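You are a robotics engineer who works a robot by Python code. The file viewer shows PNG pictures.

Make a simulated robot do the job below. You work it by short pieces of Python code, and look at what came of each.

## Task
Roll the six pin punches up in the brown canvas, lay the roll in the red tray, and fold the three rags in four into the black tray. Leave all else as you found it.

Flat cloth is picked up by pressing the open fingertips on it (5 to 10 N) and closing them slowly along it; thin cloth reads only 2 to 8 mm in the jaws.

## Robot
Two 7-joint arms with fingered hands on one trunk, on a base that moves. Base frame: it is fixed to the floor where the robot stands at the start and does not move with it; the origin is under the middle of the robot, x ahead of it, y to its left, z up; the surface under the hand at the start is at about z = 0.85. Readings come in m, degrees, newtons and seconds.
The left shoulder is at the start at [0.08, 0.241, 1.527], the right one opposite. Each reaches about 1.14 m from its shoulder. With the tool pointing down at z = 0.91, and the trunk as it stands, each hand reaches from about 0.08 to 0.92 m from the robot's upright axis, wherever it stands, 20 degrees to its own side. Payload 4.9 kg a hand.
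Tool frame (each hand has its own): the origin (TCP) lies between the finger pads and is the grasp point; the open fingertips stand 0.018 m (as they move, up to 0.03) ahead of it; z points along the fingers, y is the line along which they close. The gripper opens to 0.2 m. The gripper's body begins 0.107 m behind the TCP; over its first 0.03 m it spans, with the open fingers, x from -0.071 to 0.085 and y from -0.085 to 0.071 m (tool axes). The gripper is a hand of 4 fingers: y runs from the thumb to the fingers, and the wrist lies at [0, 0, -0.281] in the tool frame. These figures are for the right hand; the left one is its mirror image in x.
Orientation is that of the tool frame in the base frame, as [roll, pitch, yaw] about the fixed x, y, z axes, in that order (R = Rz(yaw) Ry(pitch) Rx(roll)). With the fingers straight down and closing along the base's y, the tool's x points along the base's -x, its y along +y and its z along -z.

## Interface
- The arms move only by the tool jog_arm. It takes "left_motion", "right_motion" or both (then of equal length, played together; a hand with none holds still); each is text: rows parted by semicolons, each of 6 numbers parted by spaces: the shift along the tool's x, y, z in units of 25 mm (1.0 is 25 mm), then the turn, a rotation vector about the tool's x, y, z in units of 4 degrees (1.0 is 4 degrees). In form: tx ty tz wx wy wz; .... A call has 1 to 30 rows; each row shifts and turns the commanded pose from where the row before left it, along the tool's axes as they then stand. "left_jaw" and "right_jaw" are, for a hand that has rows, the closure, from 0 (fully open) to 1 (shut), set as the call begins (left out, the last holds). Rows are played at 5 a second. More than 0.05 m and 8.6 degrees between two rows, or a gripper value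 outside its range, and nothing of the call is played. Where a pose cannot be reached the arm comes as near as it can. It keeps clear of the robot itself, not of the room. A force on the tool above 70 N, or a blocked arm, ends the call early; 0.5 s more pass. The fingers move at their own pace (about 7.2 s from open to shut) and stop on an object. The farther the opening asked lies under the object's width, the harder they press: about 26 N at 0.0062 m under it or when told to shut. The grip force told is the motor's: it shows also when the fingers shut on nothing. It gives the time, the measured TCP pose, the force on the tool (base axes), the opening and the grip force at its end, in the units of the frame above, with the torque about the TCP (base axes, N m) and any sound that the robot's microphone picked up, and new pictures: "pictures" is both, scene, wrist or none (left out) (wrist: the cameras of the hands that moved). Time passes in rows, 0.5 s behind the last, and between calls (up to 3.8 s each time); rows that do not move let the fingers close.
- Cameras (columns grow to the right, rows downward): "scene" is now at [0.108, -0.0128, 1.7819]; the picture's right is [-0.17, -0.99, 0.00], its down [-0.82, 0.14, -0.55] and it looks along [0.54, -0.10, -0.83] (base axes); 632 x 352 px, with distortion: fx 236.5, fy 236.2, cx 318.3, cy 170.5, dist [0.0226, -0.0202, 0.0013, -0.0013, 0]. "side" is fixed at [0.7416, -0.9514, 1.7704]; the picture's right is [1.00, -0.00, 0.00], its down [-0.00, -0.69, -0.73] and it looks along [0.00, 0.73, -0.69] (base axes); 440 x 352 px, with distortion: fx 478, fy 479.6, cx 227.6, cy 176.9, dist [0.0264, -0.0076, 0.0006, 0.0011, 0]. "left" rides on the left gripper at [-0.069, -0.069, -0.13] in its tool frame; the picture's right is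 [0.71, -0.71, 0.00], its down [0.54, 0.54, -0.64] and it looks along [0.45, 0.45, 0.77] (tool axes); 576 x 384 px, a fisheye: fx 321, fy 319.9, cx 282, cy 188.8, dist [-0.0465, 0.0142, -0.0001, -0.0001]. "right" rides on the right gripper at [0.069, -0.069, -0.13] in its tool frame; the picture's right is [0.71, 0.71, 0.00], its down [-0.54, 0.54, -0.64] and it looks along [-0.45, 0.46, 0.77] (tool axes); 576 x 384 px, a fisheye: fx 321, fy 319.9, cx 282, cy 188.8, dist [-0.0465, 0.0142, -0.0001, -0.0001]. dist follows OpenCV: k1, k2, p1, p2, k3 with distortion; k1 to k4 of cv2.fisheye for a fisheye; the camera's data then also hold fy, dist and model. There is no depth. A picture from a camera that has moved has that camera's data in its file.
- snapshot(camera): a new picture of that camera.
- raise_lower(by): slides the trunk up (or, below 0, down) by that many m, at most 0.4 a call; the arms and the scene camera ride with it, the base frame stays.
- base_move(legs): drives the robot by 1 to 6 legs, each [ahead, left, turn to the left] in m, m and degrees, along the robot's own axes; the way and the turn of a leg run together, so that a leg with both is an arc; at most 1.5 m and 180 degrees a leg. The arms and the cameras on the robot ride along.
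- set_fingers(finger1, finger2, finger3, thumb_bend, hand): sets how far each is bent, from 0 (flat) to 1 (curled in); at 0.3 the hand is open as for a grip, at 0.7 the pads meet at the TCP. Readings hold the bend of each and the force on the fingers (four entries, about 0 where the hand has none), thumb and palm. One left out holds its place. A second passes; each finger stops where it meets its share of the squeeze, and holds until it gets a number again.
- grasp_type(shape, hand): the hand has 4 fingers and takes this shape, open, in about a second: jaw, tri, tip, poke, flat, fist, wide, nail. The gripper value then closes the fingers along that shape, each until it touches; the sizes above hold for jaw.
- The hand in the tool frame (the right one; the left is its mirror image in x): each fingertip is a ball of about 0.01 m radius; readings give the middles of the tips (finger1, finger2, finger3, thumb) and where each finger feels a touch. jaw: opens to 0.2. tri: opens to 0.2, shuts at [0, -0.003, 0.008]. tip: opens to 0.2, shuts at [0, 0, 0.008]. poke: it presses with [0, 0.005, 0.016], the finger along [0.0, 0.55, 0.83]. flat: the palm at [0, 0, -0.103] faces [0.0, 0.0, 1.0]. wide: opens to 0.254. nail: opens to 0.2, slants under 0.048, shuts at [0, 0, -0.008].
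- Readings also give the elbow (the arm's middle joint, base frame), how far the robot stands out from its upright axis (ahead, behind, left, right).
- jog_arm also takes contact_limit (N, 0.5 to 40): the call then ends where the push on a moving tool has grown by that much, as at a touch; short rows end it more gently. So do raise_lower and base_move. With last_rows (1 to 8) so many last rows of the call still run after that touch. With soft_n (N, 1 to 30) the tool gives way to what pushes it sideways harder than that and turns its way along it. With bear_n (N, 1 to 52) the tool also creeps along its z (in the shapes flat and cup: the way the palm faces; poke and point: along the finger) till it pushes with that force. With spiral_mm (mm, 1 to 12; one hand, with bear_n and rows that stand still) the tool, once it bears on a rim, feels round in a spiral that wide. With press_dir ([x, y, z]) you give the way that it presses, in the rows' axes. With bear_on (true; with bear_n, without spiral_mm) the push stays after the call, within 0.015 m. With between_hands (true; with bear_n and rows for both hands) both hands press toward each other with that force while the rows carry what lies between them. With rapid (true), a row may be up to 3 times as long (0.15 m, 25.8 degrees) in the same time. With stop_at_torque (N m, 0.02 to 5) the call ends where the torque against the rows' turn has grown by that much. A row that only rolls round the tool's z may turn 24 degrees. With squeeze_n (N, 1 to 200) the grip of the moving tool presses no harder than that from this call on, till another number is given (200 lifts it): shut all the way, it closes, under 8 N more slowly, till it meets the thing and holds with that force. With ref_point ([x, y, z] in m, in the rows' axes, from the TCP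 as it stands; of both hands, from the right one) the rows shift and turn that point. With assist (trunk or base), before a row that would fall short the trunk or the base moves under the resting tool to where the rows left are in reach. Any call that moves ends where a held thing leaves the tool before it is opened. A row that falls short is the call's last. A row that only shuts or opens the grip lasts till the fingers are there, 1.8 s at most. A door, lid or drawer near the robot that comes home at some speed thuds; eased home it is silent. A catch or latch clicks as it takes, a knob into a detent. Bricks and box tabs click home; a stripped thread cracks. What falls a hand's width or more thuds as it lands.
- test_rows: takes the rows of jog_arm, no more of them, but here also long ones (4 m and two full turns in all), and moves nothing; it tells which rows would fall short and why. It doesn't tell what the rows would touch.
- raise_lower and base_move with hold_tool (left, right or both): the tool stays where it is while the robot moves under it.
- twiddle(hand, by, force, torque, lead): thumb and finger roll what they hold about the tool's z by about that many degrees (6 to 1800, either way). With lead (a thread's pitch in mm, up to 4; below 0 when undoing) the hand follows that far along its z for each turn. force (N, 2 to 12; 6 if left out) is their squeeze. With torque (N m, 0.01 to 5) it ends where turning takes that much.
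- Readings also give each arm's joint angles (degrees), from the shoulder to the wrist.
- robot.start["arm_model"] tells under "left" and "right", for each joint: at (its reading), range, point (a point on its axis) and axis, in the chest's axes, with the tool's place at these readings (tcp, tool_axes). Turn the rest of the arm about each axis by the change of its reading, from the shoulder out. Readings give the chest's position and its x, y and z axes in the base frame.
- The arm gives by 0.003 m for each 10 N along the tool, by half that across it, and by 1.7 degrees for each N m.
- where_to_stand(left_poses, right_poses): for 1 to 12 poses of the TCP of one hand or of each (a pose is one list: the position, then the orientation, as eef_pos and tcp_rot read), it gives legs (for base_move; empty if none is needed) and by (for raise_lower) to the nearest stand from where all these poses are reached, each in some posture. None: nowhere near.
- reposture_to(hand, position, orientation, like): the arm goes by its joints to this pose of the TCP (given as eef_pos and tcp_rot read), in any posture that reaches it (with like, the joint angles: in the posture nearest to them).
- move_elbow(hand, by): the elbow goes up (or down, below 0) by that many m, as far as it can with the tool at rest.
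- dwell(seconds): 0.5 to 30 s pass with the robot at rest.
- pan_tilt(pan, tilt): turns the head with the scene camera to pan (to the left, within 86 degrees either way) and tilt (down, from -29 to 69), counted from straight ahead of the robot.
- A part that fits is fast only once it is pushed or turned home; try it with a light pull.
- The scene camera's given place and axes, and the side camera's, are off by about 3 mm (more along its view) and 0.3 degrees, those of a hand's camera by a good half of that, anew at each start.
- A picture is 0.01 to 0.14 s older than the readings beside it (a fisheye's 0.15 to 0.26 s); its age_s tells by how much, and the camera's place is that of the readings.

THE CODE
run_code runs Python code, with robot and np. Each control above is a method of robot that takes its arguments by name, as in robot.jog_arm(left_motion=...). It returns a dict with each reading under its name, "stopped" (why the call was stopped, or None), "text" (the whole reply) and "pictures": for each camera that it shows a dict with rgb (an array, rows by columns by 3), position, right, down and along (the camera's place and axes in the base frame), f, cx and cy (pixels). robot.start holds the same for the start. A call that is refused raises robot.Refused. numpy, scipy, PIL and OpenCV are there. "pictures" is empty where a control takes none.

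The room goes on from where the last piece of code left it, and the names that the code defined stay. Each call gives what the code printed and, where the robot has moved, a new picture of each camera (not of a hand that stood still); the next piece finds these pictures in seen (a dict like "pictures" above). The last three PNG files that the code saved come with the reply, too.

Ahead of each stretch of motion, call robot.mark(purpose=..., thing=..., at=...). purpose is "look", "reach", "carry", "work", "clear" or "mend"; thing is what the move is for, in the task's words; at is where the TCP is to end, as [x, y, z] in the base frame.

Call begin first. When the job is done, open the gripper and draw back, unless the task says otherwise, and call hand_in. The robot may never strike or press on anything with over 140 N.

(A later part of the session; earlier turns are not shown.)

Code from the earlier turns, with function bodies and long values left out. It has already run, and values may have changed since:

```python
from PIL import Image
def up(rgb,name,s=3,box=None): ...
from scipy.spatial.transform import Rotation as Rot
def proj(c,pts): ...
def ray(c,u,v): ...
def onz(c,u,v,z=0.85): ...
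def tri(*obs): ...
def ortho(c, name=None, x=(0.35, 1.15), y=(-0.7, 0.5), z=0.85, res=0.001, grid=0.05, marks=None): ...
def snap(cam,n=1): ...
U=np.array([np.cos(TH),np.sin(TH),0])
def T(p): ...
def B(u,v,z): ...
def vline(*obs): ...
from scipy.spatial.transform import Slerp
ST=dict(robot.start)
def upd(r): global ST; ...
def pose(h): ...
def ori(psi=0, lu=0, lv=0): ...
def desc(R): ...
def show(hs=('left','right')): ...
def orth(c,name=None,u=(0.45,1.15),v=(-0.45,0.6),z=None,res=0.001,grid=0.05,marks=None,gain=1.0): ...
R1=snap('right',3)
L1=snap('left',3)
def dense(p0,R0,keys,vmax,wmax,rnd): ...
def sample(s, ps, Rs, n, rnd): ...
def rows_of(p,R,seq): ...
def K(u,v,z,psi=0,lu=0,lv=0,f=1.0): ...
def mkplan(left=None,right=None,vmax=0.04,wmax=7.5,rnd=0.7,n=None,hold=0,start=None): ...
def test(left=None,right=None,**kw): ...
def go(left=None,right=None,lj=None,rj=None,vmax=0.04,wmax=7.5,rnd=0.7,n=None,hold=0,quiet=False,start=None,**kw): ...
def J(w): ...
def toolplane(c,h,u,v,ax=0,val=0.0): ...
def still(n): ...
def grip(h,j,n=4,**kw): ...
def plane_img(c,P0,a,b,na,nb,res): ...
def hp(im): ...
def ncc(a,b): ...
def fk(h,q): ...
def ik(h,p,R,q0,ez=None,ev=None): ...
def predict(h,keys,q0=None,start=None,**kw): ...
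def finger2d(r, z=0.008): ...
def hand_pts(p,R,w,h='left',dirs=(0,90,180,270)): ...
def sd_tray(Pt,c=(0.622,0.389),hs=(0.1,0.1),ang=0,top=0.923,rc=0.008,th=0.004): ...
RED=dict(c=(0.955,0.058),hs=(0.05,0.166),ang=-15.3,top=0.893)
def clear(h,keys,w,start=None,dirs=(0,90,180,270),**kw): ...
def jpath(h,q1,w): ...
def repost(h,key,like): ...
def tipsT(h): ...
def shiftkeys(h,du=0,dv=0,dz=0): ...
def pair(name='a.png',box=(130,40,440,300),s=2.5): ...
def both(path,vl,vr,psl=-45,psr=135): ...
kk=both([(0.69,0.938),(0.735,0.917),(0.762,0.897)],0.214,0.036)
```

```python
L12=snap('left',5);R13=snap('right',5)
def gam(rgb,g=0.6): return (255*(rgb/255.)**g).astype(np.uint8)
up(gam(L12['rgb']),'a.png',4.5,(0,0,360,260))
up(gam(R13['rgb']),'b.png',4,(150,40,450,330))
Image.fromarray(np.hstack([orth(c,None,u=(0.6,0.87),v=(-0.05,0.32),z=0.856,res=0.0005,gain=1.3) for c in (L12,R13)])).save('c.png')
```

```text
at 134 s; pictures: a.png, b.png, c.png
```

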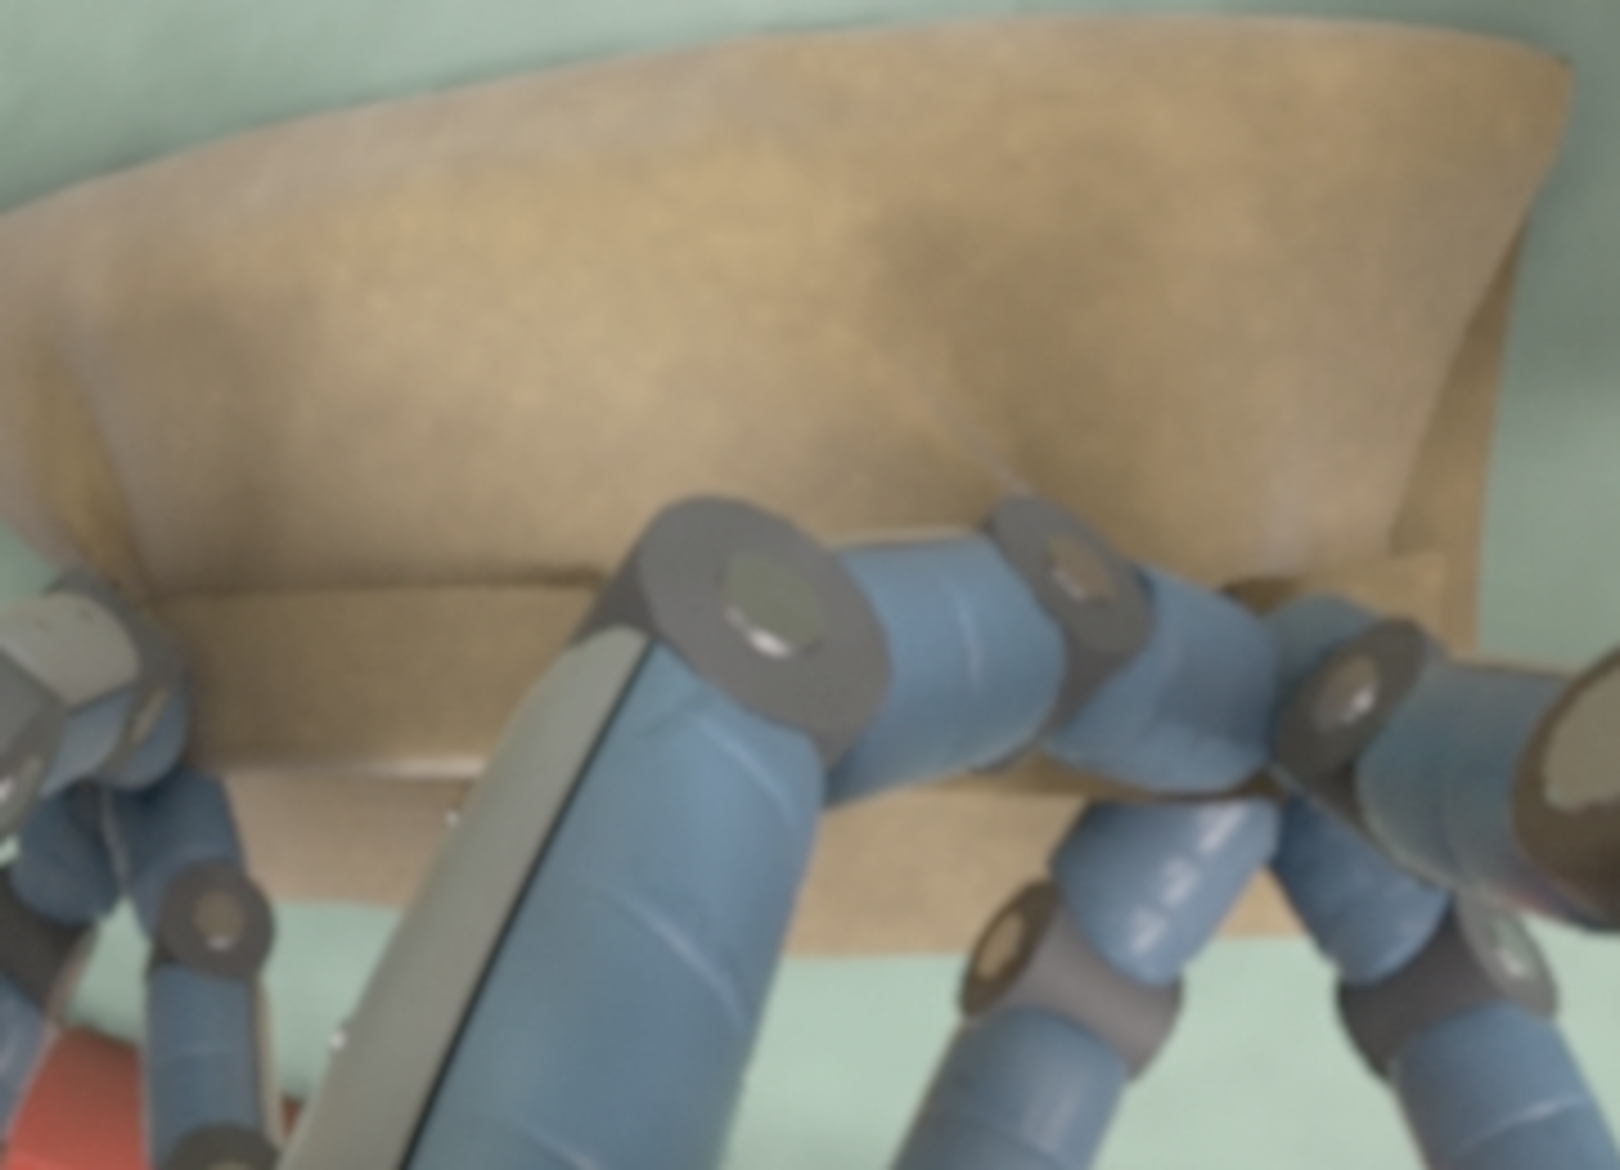

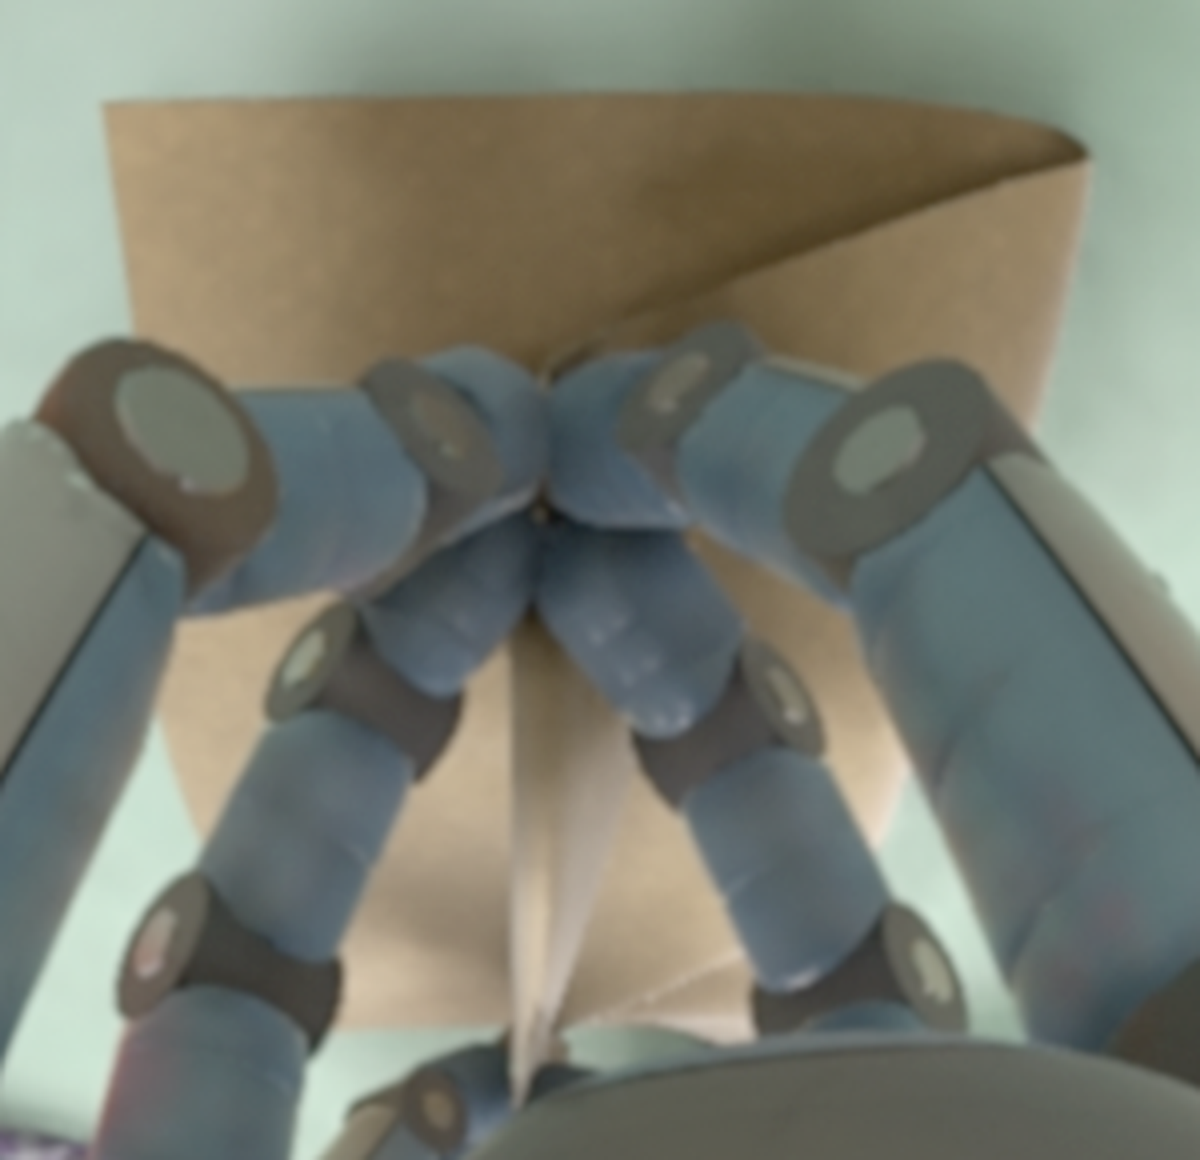

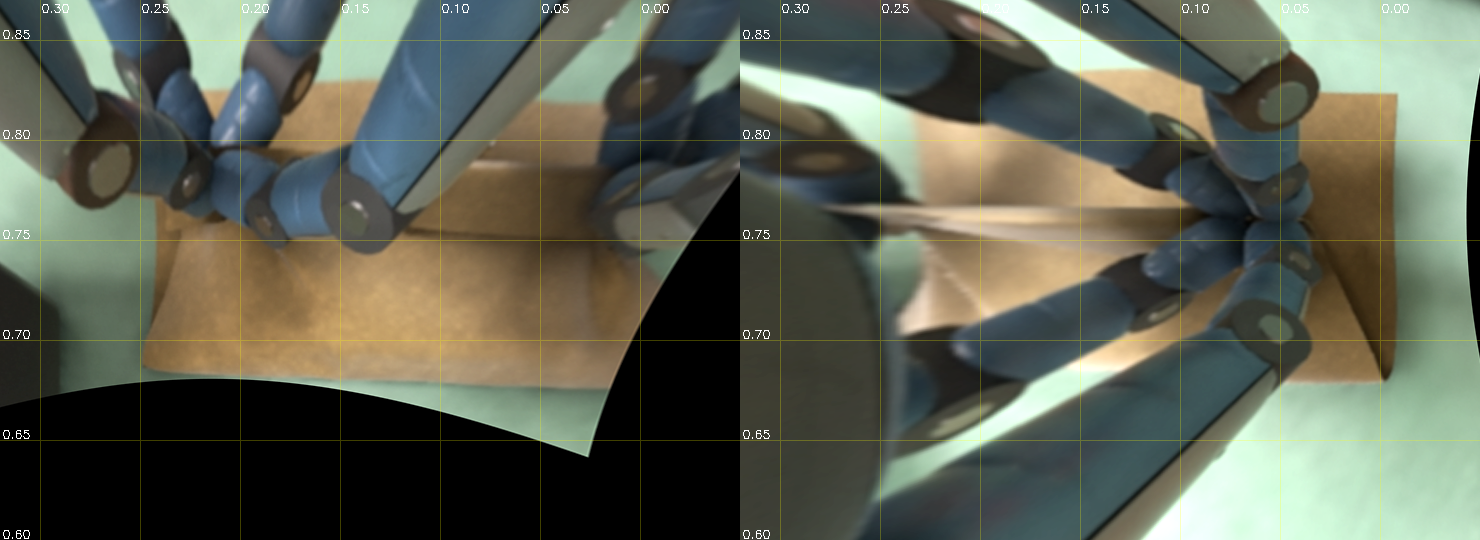

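```python
robot.mark(purpose='mend',thing='brown canvas',at=list(B(0.586,0.214,0.875)))
kk=both([(0.73,0.925),(0.68,0.94),(0.63,0.925),(0.598,0.895),(0.586,0.875)],0.214,0.036)
clear('left',kk['left'],0.005);predict('left',kk['left']);predict('right',kk['right'])
r=go(**kk,vmax=0.018,rnd=0.8)
up(snap('side',3)['rgb'],'b.png',6,(120,110,300,240))
```

```text
left clearance mm black,red,table,lfence,bfence [ 20.  132.8   5.5 291.1 317. ] at rows [7 0 7 4 0]
left pred elbow v range 0.3778 0.4231 end [0.2334 0.4212 1.2253] q [  65.   50. -113.  107.   45.  -84.  -10.] maxerr 0.0
right pred elbow v range -0.3745 -0.3614 end [ 0.6438 -0.3673  1.2345] q [  26.   51. -109.  101.   48.  -83.  -33.] maxerr 0.0
t 137.0 stopped None
left uvz [0.5849 0.2147 0.8754] psi,lu,lv [-45.   -0.    0.3] F [-0.2, -3.1, -0.3] w 0.003 grip 26.3 ff [0.0, 0.0, 0.0, 0.0, 0.0, 0.0] 
    elbow [0.2275 0.4205 1.225 ] q [65.9, 49.3, -113.1, 107.5, 44.5, -84.7, -10.6]
right uvz [0.587  0.0363 0.8752] psi,lu,lv [ 1.349e+02 -1.000e-01 -2.000e-01] F [-0.2, 4.2, -0.4] w 0.0066 grip 25.9 ff [0.0, 0.0, 0.1, 0.1, 0.1, 0.1] 
    elbow [ 0.6417 -0.3712  1.233 ] q [26.4, 50.4, -108.7, 101.6, 46.9, -83.2, -32.2]
    err left [-0.0011  0.0007  0.0004] 0.28 rows 14
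    err right [0.001  0.0003 0.0002] 0.24 rows 14
    ["left joints allow a turn about the tool's z of: [190.0, -270.0]", "right joints allow a turn about the tool's z of: [240.0, -170.0]", 'stops so far: 1']
at 137 s; pictures: scene, right, left, side, b.png
```

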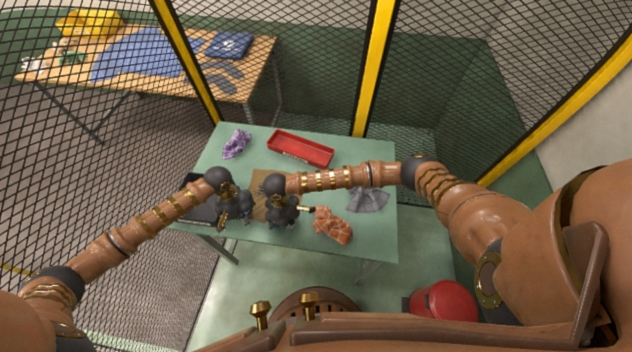

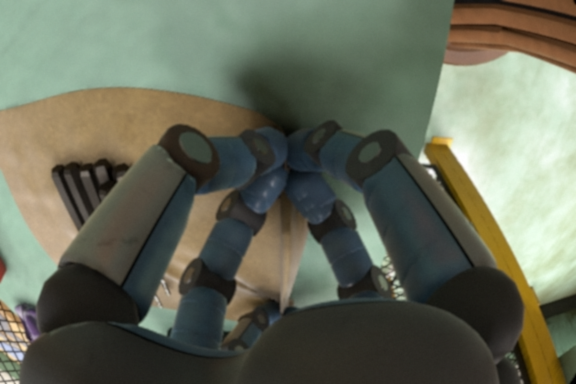

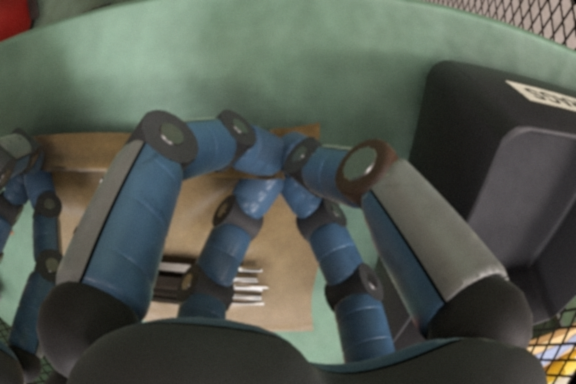

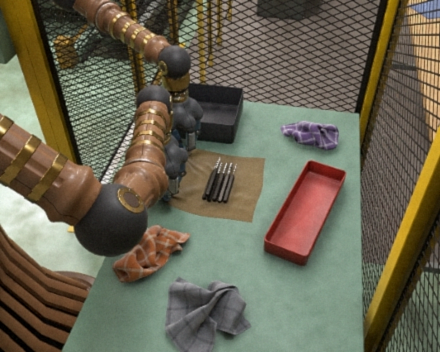

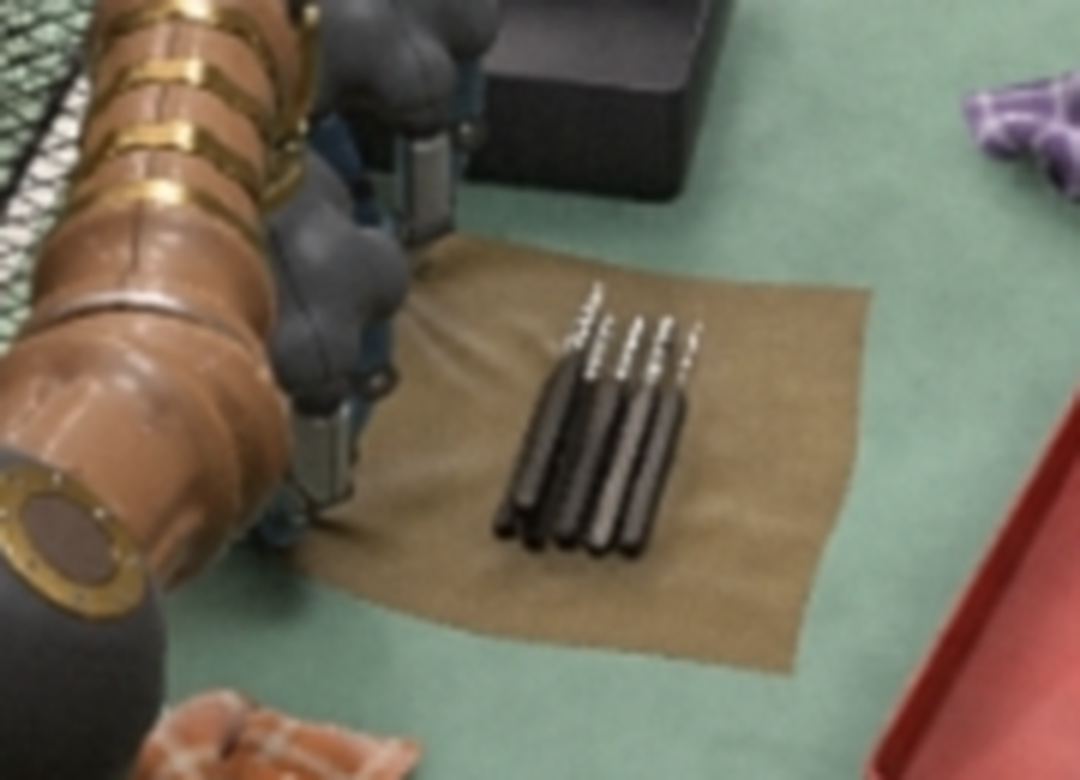

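```python
r=go(left=shiftkeys('left',-0.012,0,0.001),right=shiftkeys('right',-0.012,0,0.001),lj=J(0.055),rj=J(0.055),n=5,rnd=0,quiet=True)
robot.mark(purpose='reach',thing='brown canvas',at=list(B(0.845,0.207,0.871)))
kl=[K(0.575,0.21,0.915,-45,f=0.6),K(0.72,0.205,0.945,-45),K(0.835,0.207,0.925,-45)]
kr=[K(0.575,0.035,0.915,135,f=0.6),K(0.72,0.03,0.945,135),K(0.825,0.03,0.925,135)]
clear('left',kl,0.07);clear('right',kr,0.07);predict('left',kl);predict('right',kr)
r=go(left=kl,right=kr,lj=J(0.07),rj=J(0.07))
L13=snap('left',3);R14=snap('right',3);D3=snap('side',3);S3=snap('scene',3)
Image.fromarray(np.hstack([orth(c,None,u=(0.5,1.0),v=(-0.07,0.32),z=0.853,res=0.0006,marks=tipsT('left')+tipsT('right')) for c in (L13,R14)])).save('a.png')
Image.fromarray(np.hstack([orth(c,None,u=(0.5,1.0),v=(-0.07,0.32),z=0.853,res=0.0006) for c in (S3,D3)])).save('b.png')
```

```text
left clearance mm black,red,table,lfence,bfence [ 10.5  48.9  14.9 284.3 228.3] at rows [0 9 0 0 9]
right clearance mm black,red,table,lfence,bfence [186.9  26.3  15.3 462.6 238.3] at rows [0 9 0 0 9]
left pred elbow v range 0.3379 0.427 end [0.4509 0.3379 1.2922] q [ 27.  58. -87.  67.  59. -81. -21.] maxerr 0.0
right pred elbow v range -0.3791 -0.35 end [ 0.6908 -0.35    1.3044] q [ 23.  60. -95.  76.  62. -79. -59.] maxerr 0.0
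t 141.6 stopped None
left uvz [0.8359 0.2054 0.9244] psi,lu,lv [-44.9   0.1   0.2] F [-1.6, -1.1, -0.5] w 0.0693 grip 0.1 ff [0.1, 0.0, 0.0, 0.0, 0.0, 0.0] 
    elbow [0.4454 0.3401 1.288 ] q [28.0, 57.0, -86.0, 69.4, 57.6, -81.8, -20.5]
right uvz [0.8253 0.0304 0.9238] psi,lu,lv [ 1.35e+02 -1.00e-01  4.00e-01] F [-0.2, 1.0, -1.2] w 0.069 grip 0.1 ff [0.1, 0.1, 0.0, 0.0, 0.0, 0.0] 
    elbow [ 0.6944 -0.3535  1.306 ] q [23.0, 60.7, -95.9, 77.8, 61.6, -79.2, -57.7]
    err left [ 0.0009 -0.0016 -0.0006] 0.25 rows 10
    err right [ 0.0003  0.0004 -0.0012] 0.36 rows 10
    ["left joints allow a turn about the tool's z of: [150.0, -210.0]", "right joints allow a turn about the tool's z of: [260.0, -120.0]", 'stops so far: 1']
at 142 s; pictures: scene, right, left, side, a.png, b.png
```

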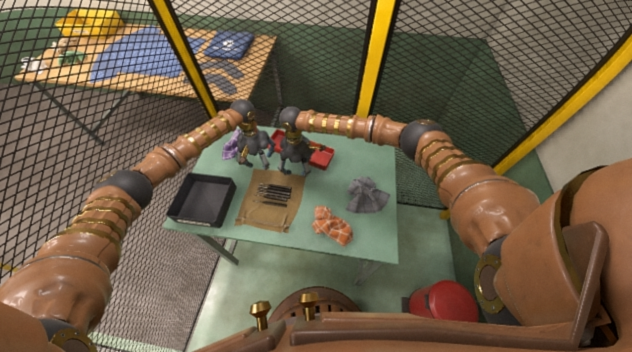

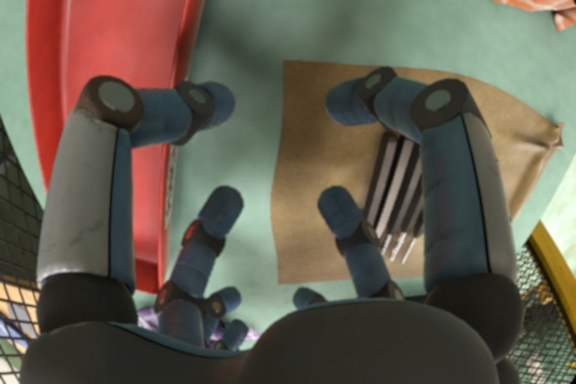

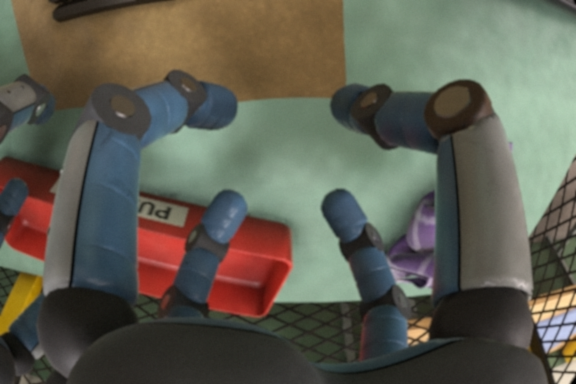

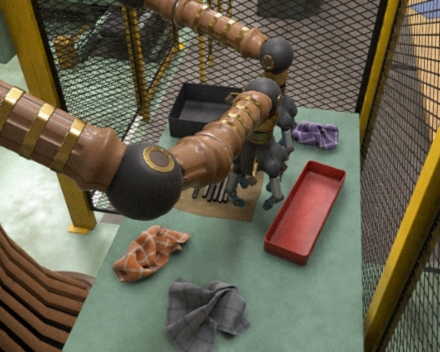

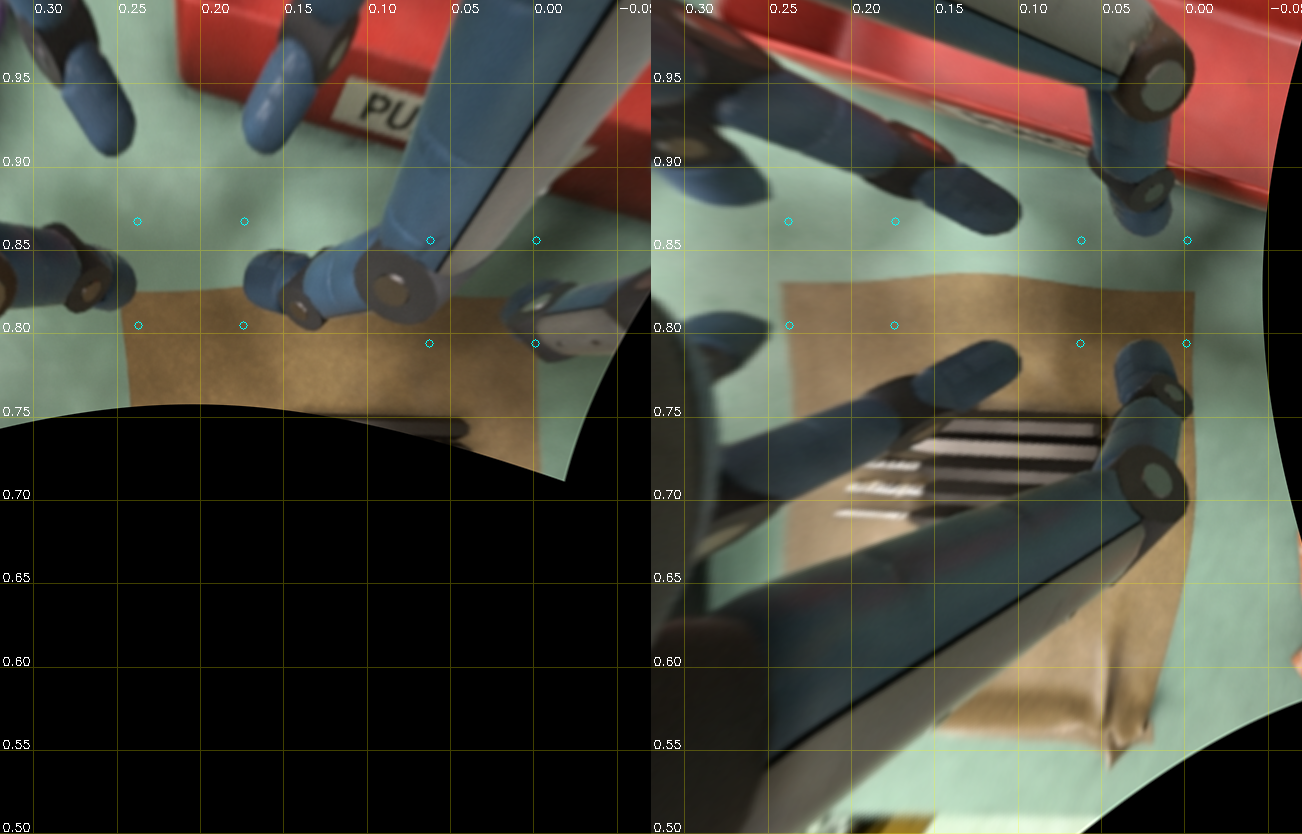

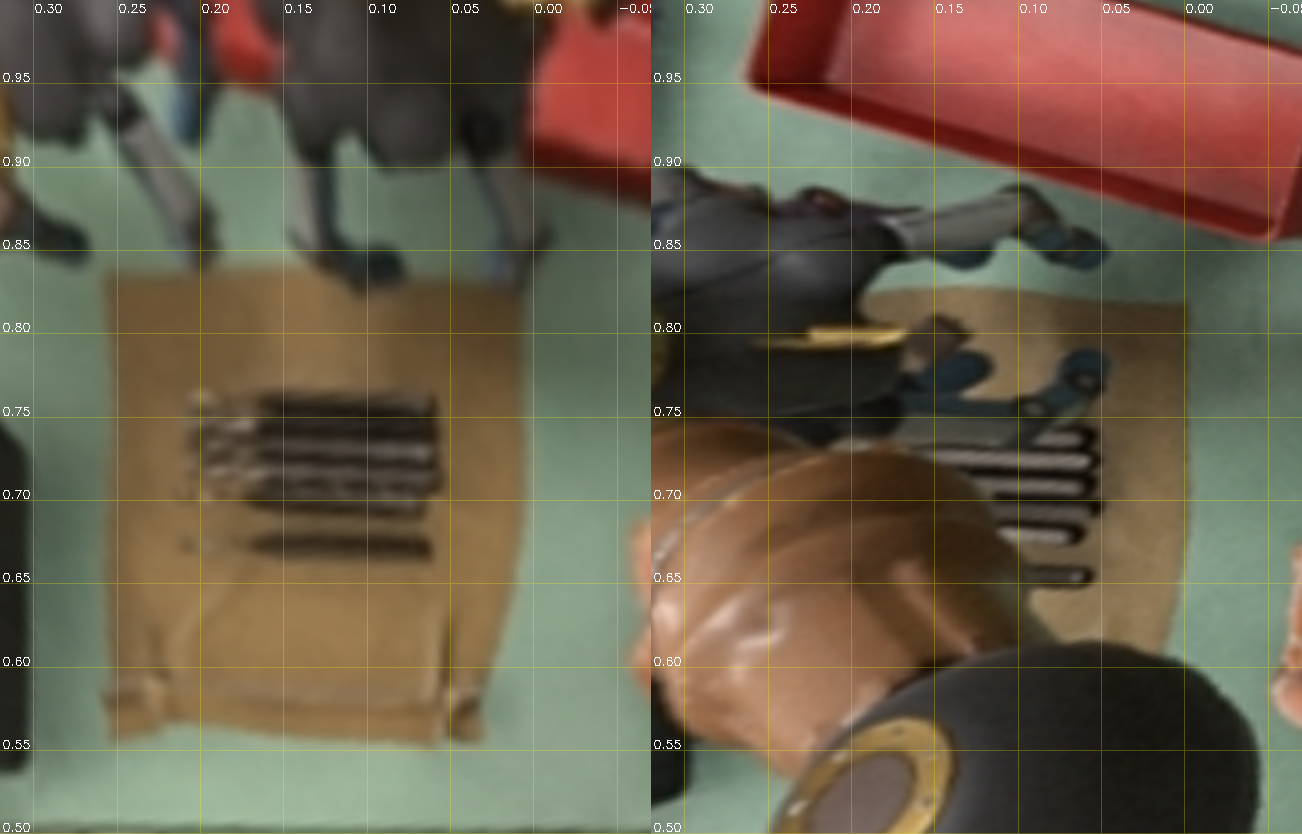

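```python
a=[orth(c,None,u=(0.84,1.08),v=(-0.15,0.27),z=0.892,res=0.0006) for c in (L13,R14,R1,L1)]
Image.fromarray(np.vstack([np.hstack(a[:2]),np.hstack(a[2:])])).save('a.png')
def pairpose(h,u,v,psi,lu,w,side=-1,zc=0.853,lv=0):
    # TCP such that the middle of the near (side -1) or far pair of tips stands at u,v on height zc
    R=ori(psi,lu,lv);r=w/2+0.01
    tips=R.apply(np.array([[r,0,0.008],[0,r,0.008],[-r,0,0.008],[0,-r,0.008]]))
    idx=np.argsort(side*(tips@U))[-2:];m=tips[idx].mean(0)
    return B(u,v,zc+0.01)-m,R
for w in (0.045,0.055,0.065):
  for lu in (-5,-10,-15,-20):
    o=[]
    for psi in (135,125):
        p,R=pairpose('right',0.812,0.03,psi,lu,w);Pt,rad=hand_pts(p,R,w,'right');o.append(round((sd_tray(Pt,**RED)-rad).min()*1000,1))
    print(w,lu,o)
```

```text
0.045 -5 [np.float64(-2.2), np.float64(2.4)]
0.045 -10 [np.float64(1.2), np.float64(5.8)]
0.045 -15 [np.float64(4.4), np.float64(8.8)]
0.045 -20 [np.float64(8.2), np.float64(11.8)]
0.055 -5 [np.float64(-9.3), np.float64(-3.9)]
0.055 -10 [np.float64(-6.1), np.float64(-1.0)]
0.055 -15 [np.float64(-2.9), np.float64(1.4)]
0.055 -20 [np.float64(2.3), np.float64(5.2)]
0.065 -5 [np.float64(-12.0), np.float64(-10.9)]
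0.065 -10 [np.float64(-12.0), np.float64(-8.2)]
0.065 -15 [np.float64(-6.9), np.float64(-5.2)]
0.065 -20 [np.float64(-0.7), np.float64(0.1)]
at 142 s; pictures: a.png
```

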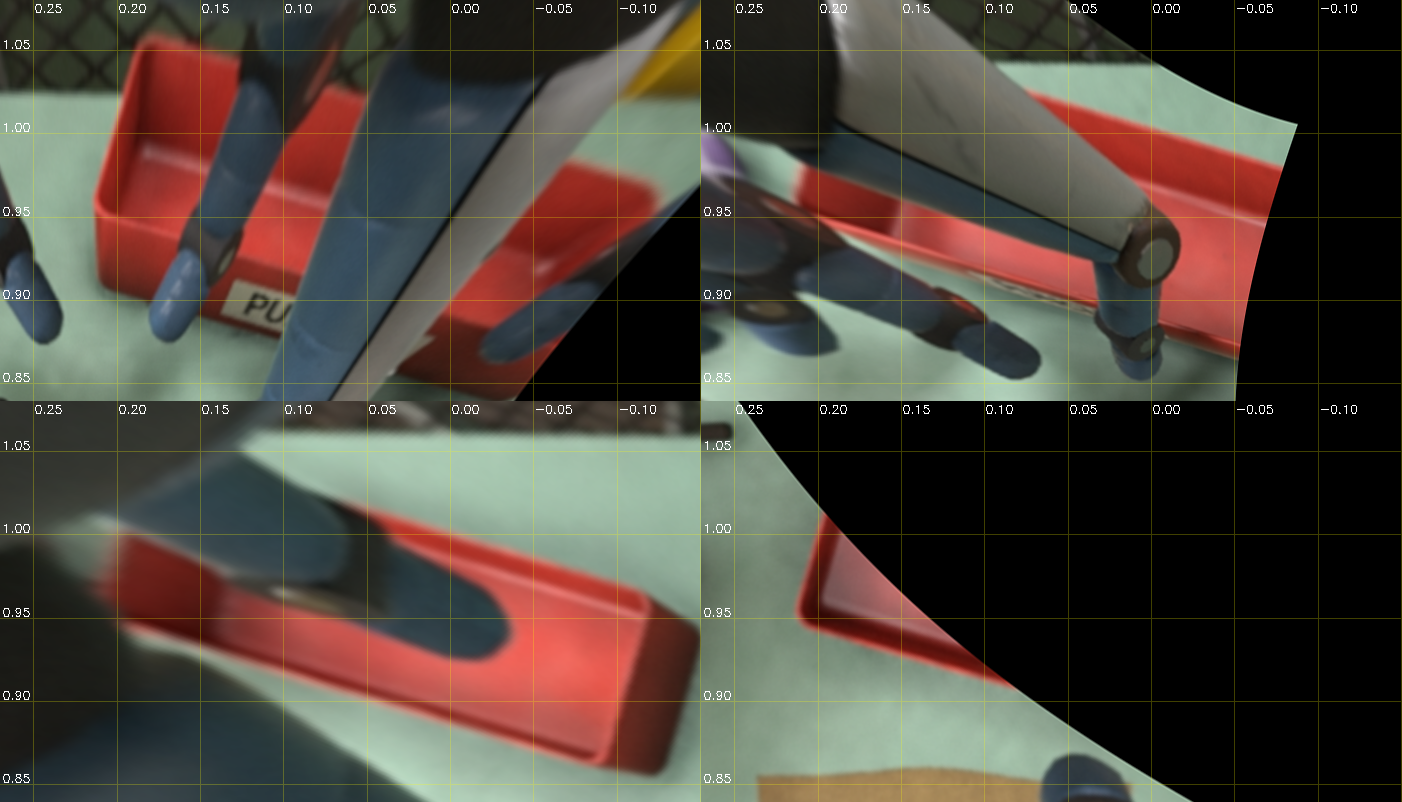

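```python
RED=dict(c=(0.958,0.046),hs=(0.057,0.16),ang=-15.7,top=0.893)
pl_,Rl_=pairpose('left',0.814,0.2145,-45,-8,0.055);pr_,Rr_=pairpose('right',0.812,0.028,130,-20,0.055)
print(T(pl_),T(pr_))
kl=[(pl_+B(-0.003,0,0.03),Rl_),(pl_+B(0,0,0.002),Rl_,0.4)];kr=[(pr_+B(-0.008,0,0.035),Rr_),(pr_+B(0,0,0.002),Rr_,0.4)]
clear('right',kr,0.055);test(left=kl,right=kr)
r=go(left=kl,right=kr,lj=J(0.055),rj=J(0.055),vmax=0.02,wmax=5)
print(tipsT('left'),tipsT('right'))
```

```text
[0.8391 0.2145 0.8746] [0.8341 0.0257 0.8796]
right clearance mm black,red,table,lfence,bfence [202.    2.7   2.7 470.2 242. ] at rows [4 6 6 0 0]
7 rows: every row is in reach
left fingertips at the last pose, as now bent (base frame): [[0.829, 0.037, 0.865], [0.89, 0.025, 0.873], [0.902, 0.087, 0.874], [0.84, 0.099, 0.865]]
right fingertips at the last pose, as now bent (base frame): [[0.791, -0.146, 0.863], [0.807, -0.085, 0.865], [0.864, -0.102, 0.886], [0.848, -0.163, 0.884]]
t 144.2 stopped None
left uvz [0.8388 0.2152 0.8771] psi,lu,lv [-45.4  -7.8  -0.4] F [1.0, -1.0, -0.1] w 0.0561 grip 0.0 ff [0.0, 0.0, 0.0, 0.0, 0.1, 0.0] 
    elbow [0.4142 0.3436 1.257 ] q [32.1, 52.5, -88.6, 71.1, 49.8, -72.5, -20.5]
right uvz [0.8338 0.0259 0.8812] psi,lu,lv [130.3 -19.8  -0.3] F [-1.7, 1.4, -1.3] w 0.0558 grip 0.0 ff [0.0, 0.2, 0.0, 0.0, 0.0, 0.1] 
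    elbow [ 0.6777 -0.3678  1.279 ] q [25.2, 57.5, -105.1, 85.2, 36.7, -74.2, -37.6]
    err left [-0.0003  0.0007  0.0005] 0.6 rows 11
    err right [-0.0003  0.0002 -0.0004] 0.4 rows 11
    ["left joints allow a turn about the tool's z of: [160.0, -220.0]", "right joints allow a turn about the tool's z of: [250.0, -160.0]", 'stops so far: 1']
[array([0.8134, 0.1893, 0.8654]), array([0.8657, 0.189 , 0.8728]), array([0.8666, 0.2415, 0.8726]), array([0.8139, 0.2421, 0.8658])] [array([0.8098, 0.0025, 0.8642]), array([0.8144, 0.0539, 0.8658]), array([0.8632, 0.0504, 0.8831]), array([ 0.8594, -0.0021,  0.8813])]
at 144 s; pictures: scene, right, left, side
```

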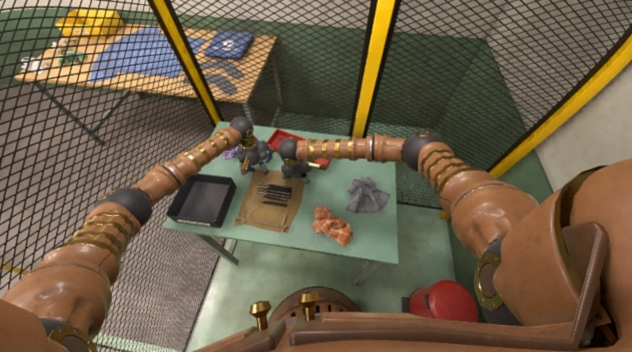

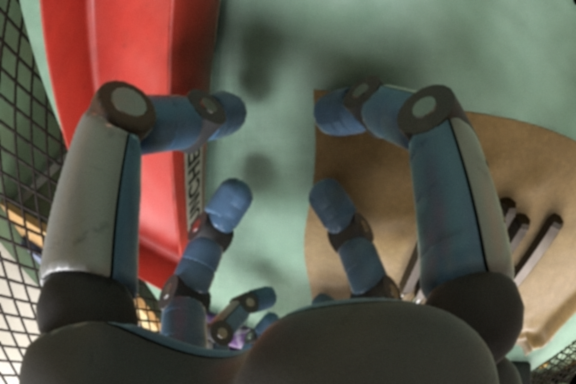

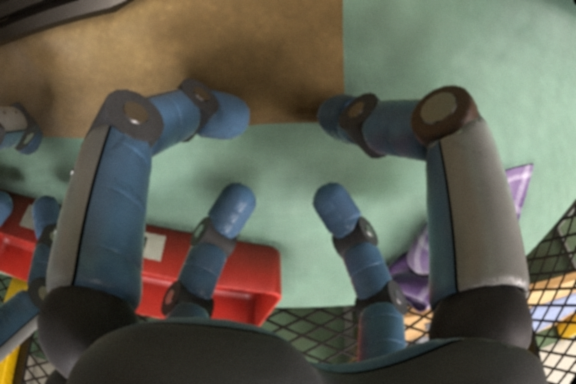

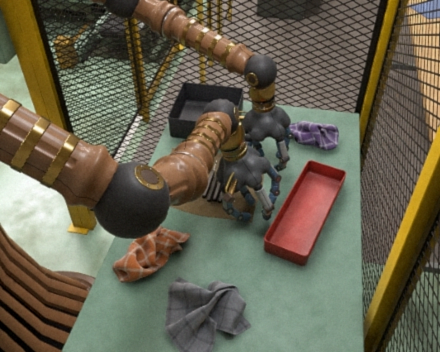

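```python
robot.mark(purpose='work',thing='brown canvas',at=list(B(0.66,0.2,0.88)))
pl_,Rl_=pairpose('left',0.814,0.2145,-45,-8,0.055,zc=0.849);pr_,Rr_=pairpose('right',0.8115,0.028,130,-20,0.055,zc=0.849,lv=1.5)
r=go(left=[(pl_,Rl_)],right=[(pr_,Rr_)],n=3,rnd=0,hold=2)
print(tipsT('left'),tipsT('right'))
CM={'left':(pl_,Rl_),'right':(pr_,Rr_)}
```

```text
t 145.7 stopped None
left uvz [0.8391 0.2151 0.8729] psi,lu,lv [-44.8  -7.9  -0.2] F [-0.4, 0.3, 7.5] w 0.0558 grip 0.0 ff [1.5, 0.0, 0.0, 0.1, 4.9, 0.1] 
    elbow [0.4148 0.3407 1.255 ] q [31.7, 52.1, -88.3, 70.2, 49.7, -71.9, -20.5]
right uvz [0.8331 0.0263 0.8777] psi,lu,lv [129.6 -19.8   1.7] F [0.0, -1.5, 4.8] w 0.0558 grip 0.1 ff [1.4, 1.8, 0.0, 0.1, 0.0, 0.1] 
    elbow [ 0.6765 -0.3558  1.279 ] q [23.4, 57.3, -104.7, 83.3, 37.1, -75.5, -37.3]
    err left [-0.0001  0.0006  0.0023] 0.3 rows 5
    err right [-0.0005  0.0003  0.0021] 0.43 rows 5
    ["left joints allow a turn about the tool's z of: [160.0, -220.0]", "right joints allow a turn about the tool's z of: [250.0, -160.0]", 'stops so far: 1']
[array([0.8139, 0.1889, 0.8612]), array([0.8661, 0.1892, 0.8688]), array([0.8666, 0.2417, 0.8683]), array([0.8139, 0.2417, 0.8614])] [array([0.8104, 0.0024, 0.862 ]), array([0.8148, 0.0532, 0.8611]), array([0.8629, 0.0504, 0.8788]), array([ 0.8583, -0.0021,  0.8787])]
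at 146 s; pictures: scene, right, left, side
```

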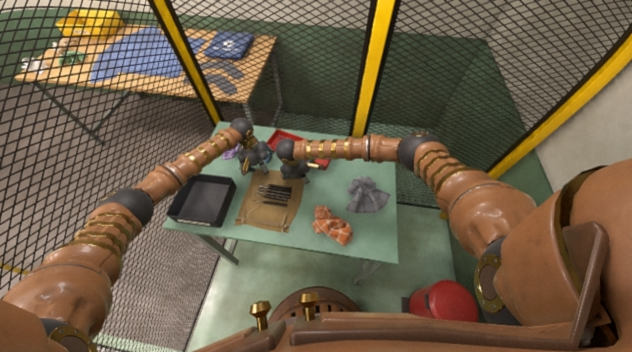

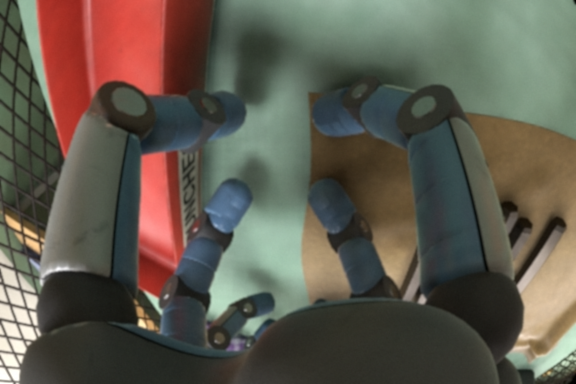

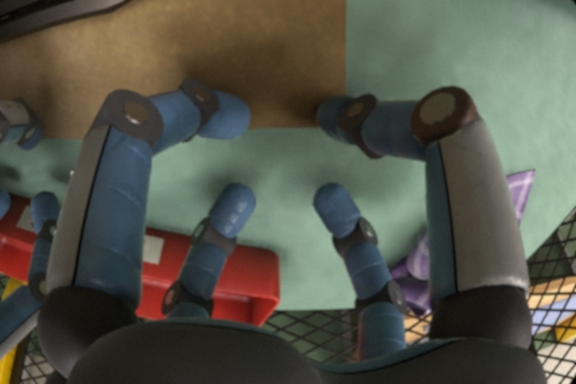

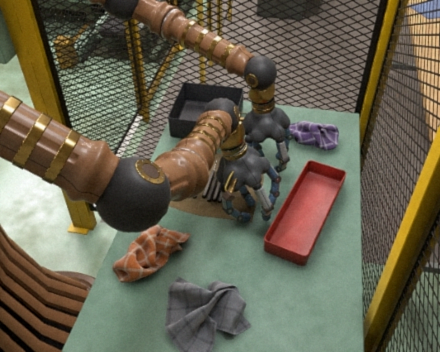

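```python
def lerp(a,b,t): return (a[0]*(1-t)+b[0]*t, Slerp([0,1],Rot.concatenate([a[1],b[1]]))(t))
def play(seqs,start,lj=None,rj=None,quiet=False,**kw):
    a=dict(kw)
    for h in seqs: a[h+'_motion']='; '.join(rows_of(*start[h],seqs[h]))
    if lj is not None:a['left_jaw']=float(lj)
    if rj is not None:a['right_jaw']=float(rj)
    r=upd(robot.jog_arm(**a))
    if not quiet: show(tuple(seqs))
    return r
el=pairpose('left',0.812,0.203,-45,-8,0.005,zc=0.849);er=pairpose('right',0.810,0.040,130,-20,0.005,zc=0.849,lv=1.5)
fr=[0.35,0.6,0.8,0.95,1,1,1,1,1]
r=play({'left':[lerp(CM['left'],el,t) for t in fr],'right':[lerp(CM['right'],er,t) for t in fr]},CM,lj=1,rj=1)
CM={'left':el,'right':er}
print(ST['left_fingertips'],ST['right_fingertips'])
r=go(left=[(el[0]+B(-0.01,0,0.03),el[1])],right=[(er[0]+B(-0.01,0,0.03),er[1])],start=CM,vmax=0.007,rnd=0.5)
a,b=pair(box=(60,20,500,340),s=1.8)
up(snap('scene',3)['rgb'],'b.png',8,(210,130,340,240))
```

```text
t 148.0 stopped None
left uvz [0.8196 0.203  0.8725] psi,lu,lv [-44.8  -8.3   0.1] F [-0.3, -0.8, 8.7] w 0.0053 grip 13.3 ff [0.0, 0.0, 11.9, 0.0, 0.0, 0.1] 
    elbow [0.3992 0.348  1.249 ] q [34.5, 51.1, -90.6, 74.8, 48.3, -72.4, -18.0]
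right uvz [0.8139 0.0404 0.875 ] psi,lu,lv [129.6 -19.9   1.5] F [-4.4, 1.9, 13.5] w 0.0 grip 10.0 ff [6.6, 15.5, 0.1, 0.0, 0.0, 0.0] 
    elbow [ 0.6726 -0.3453  1.274 ] q [21.8, 56.4, -104.4, 83.5, 36.2, -76.4, -35.5]
[[-0.015, 0.0011, 0.0089], [-0.0008, 0.0071, 0.0117], [0.0095, -0.0021, 0.0116], [0.0005, -0.0177, 0.0075]] [[0.0125, -0.0018, 0.0112], [-0.0013, 0.0094, 0.0108], [-0.0112, -0.0016, 0.0131], [0.0005, -0.0108, 0.0121]]
t 149.9 stopped None
left uvz [0.8096 0.2029 0.8978] psi,lu,lv [-44.7  -8.3   0.1] F [-0.2, -4.5, -1.7] w 0.0053 grip 26.3 ff [0.1, 0.0, 0.1, 0.0, 0.0, 0.1] 
    elbow [0.3887 0.3613 1.251 ] q [37.2, 51.6, -90.8, 80.5, 48.0, -76.0, -16.3]
right uvz [0.8055 0.0398 0.8998] psi,lu,lv [129.6 -19.9   1.6] F [-2.0, 3.0, -1.8] w 0.0 grip 26.1 ff [0.0, 0.0, 0.0, 0.0, 0.1, 0.0] 
    elbow [ 0.677  -0.3526  1.28  ] q [23.0, 57.4, -104.0, 88.1, 36.5, -79.9, -34.4]
    err left [-0.0001 -0.0001 -0.0004] 0.46 rows 6
    err right [-0.0001  0.0003  0.0003] 0.38 rows 6
    ["left joints allow a turn about the tool's z of: [170.0, -220.0]", "right joints allow a turn about the tool's z of: [250.0, -160.0]", 'stops so far: 1']
at 153 s; pictures: scene, right, left, side, a.png, b.png
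```

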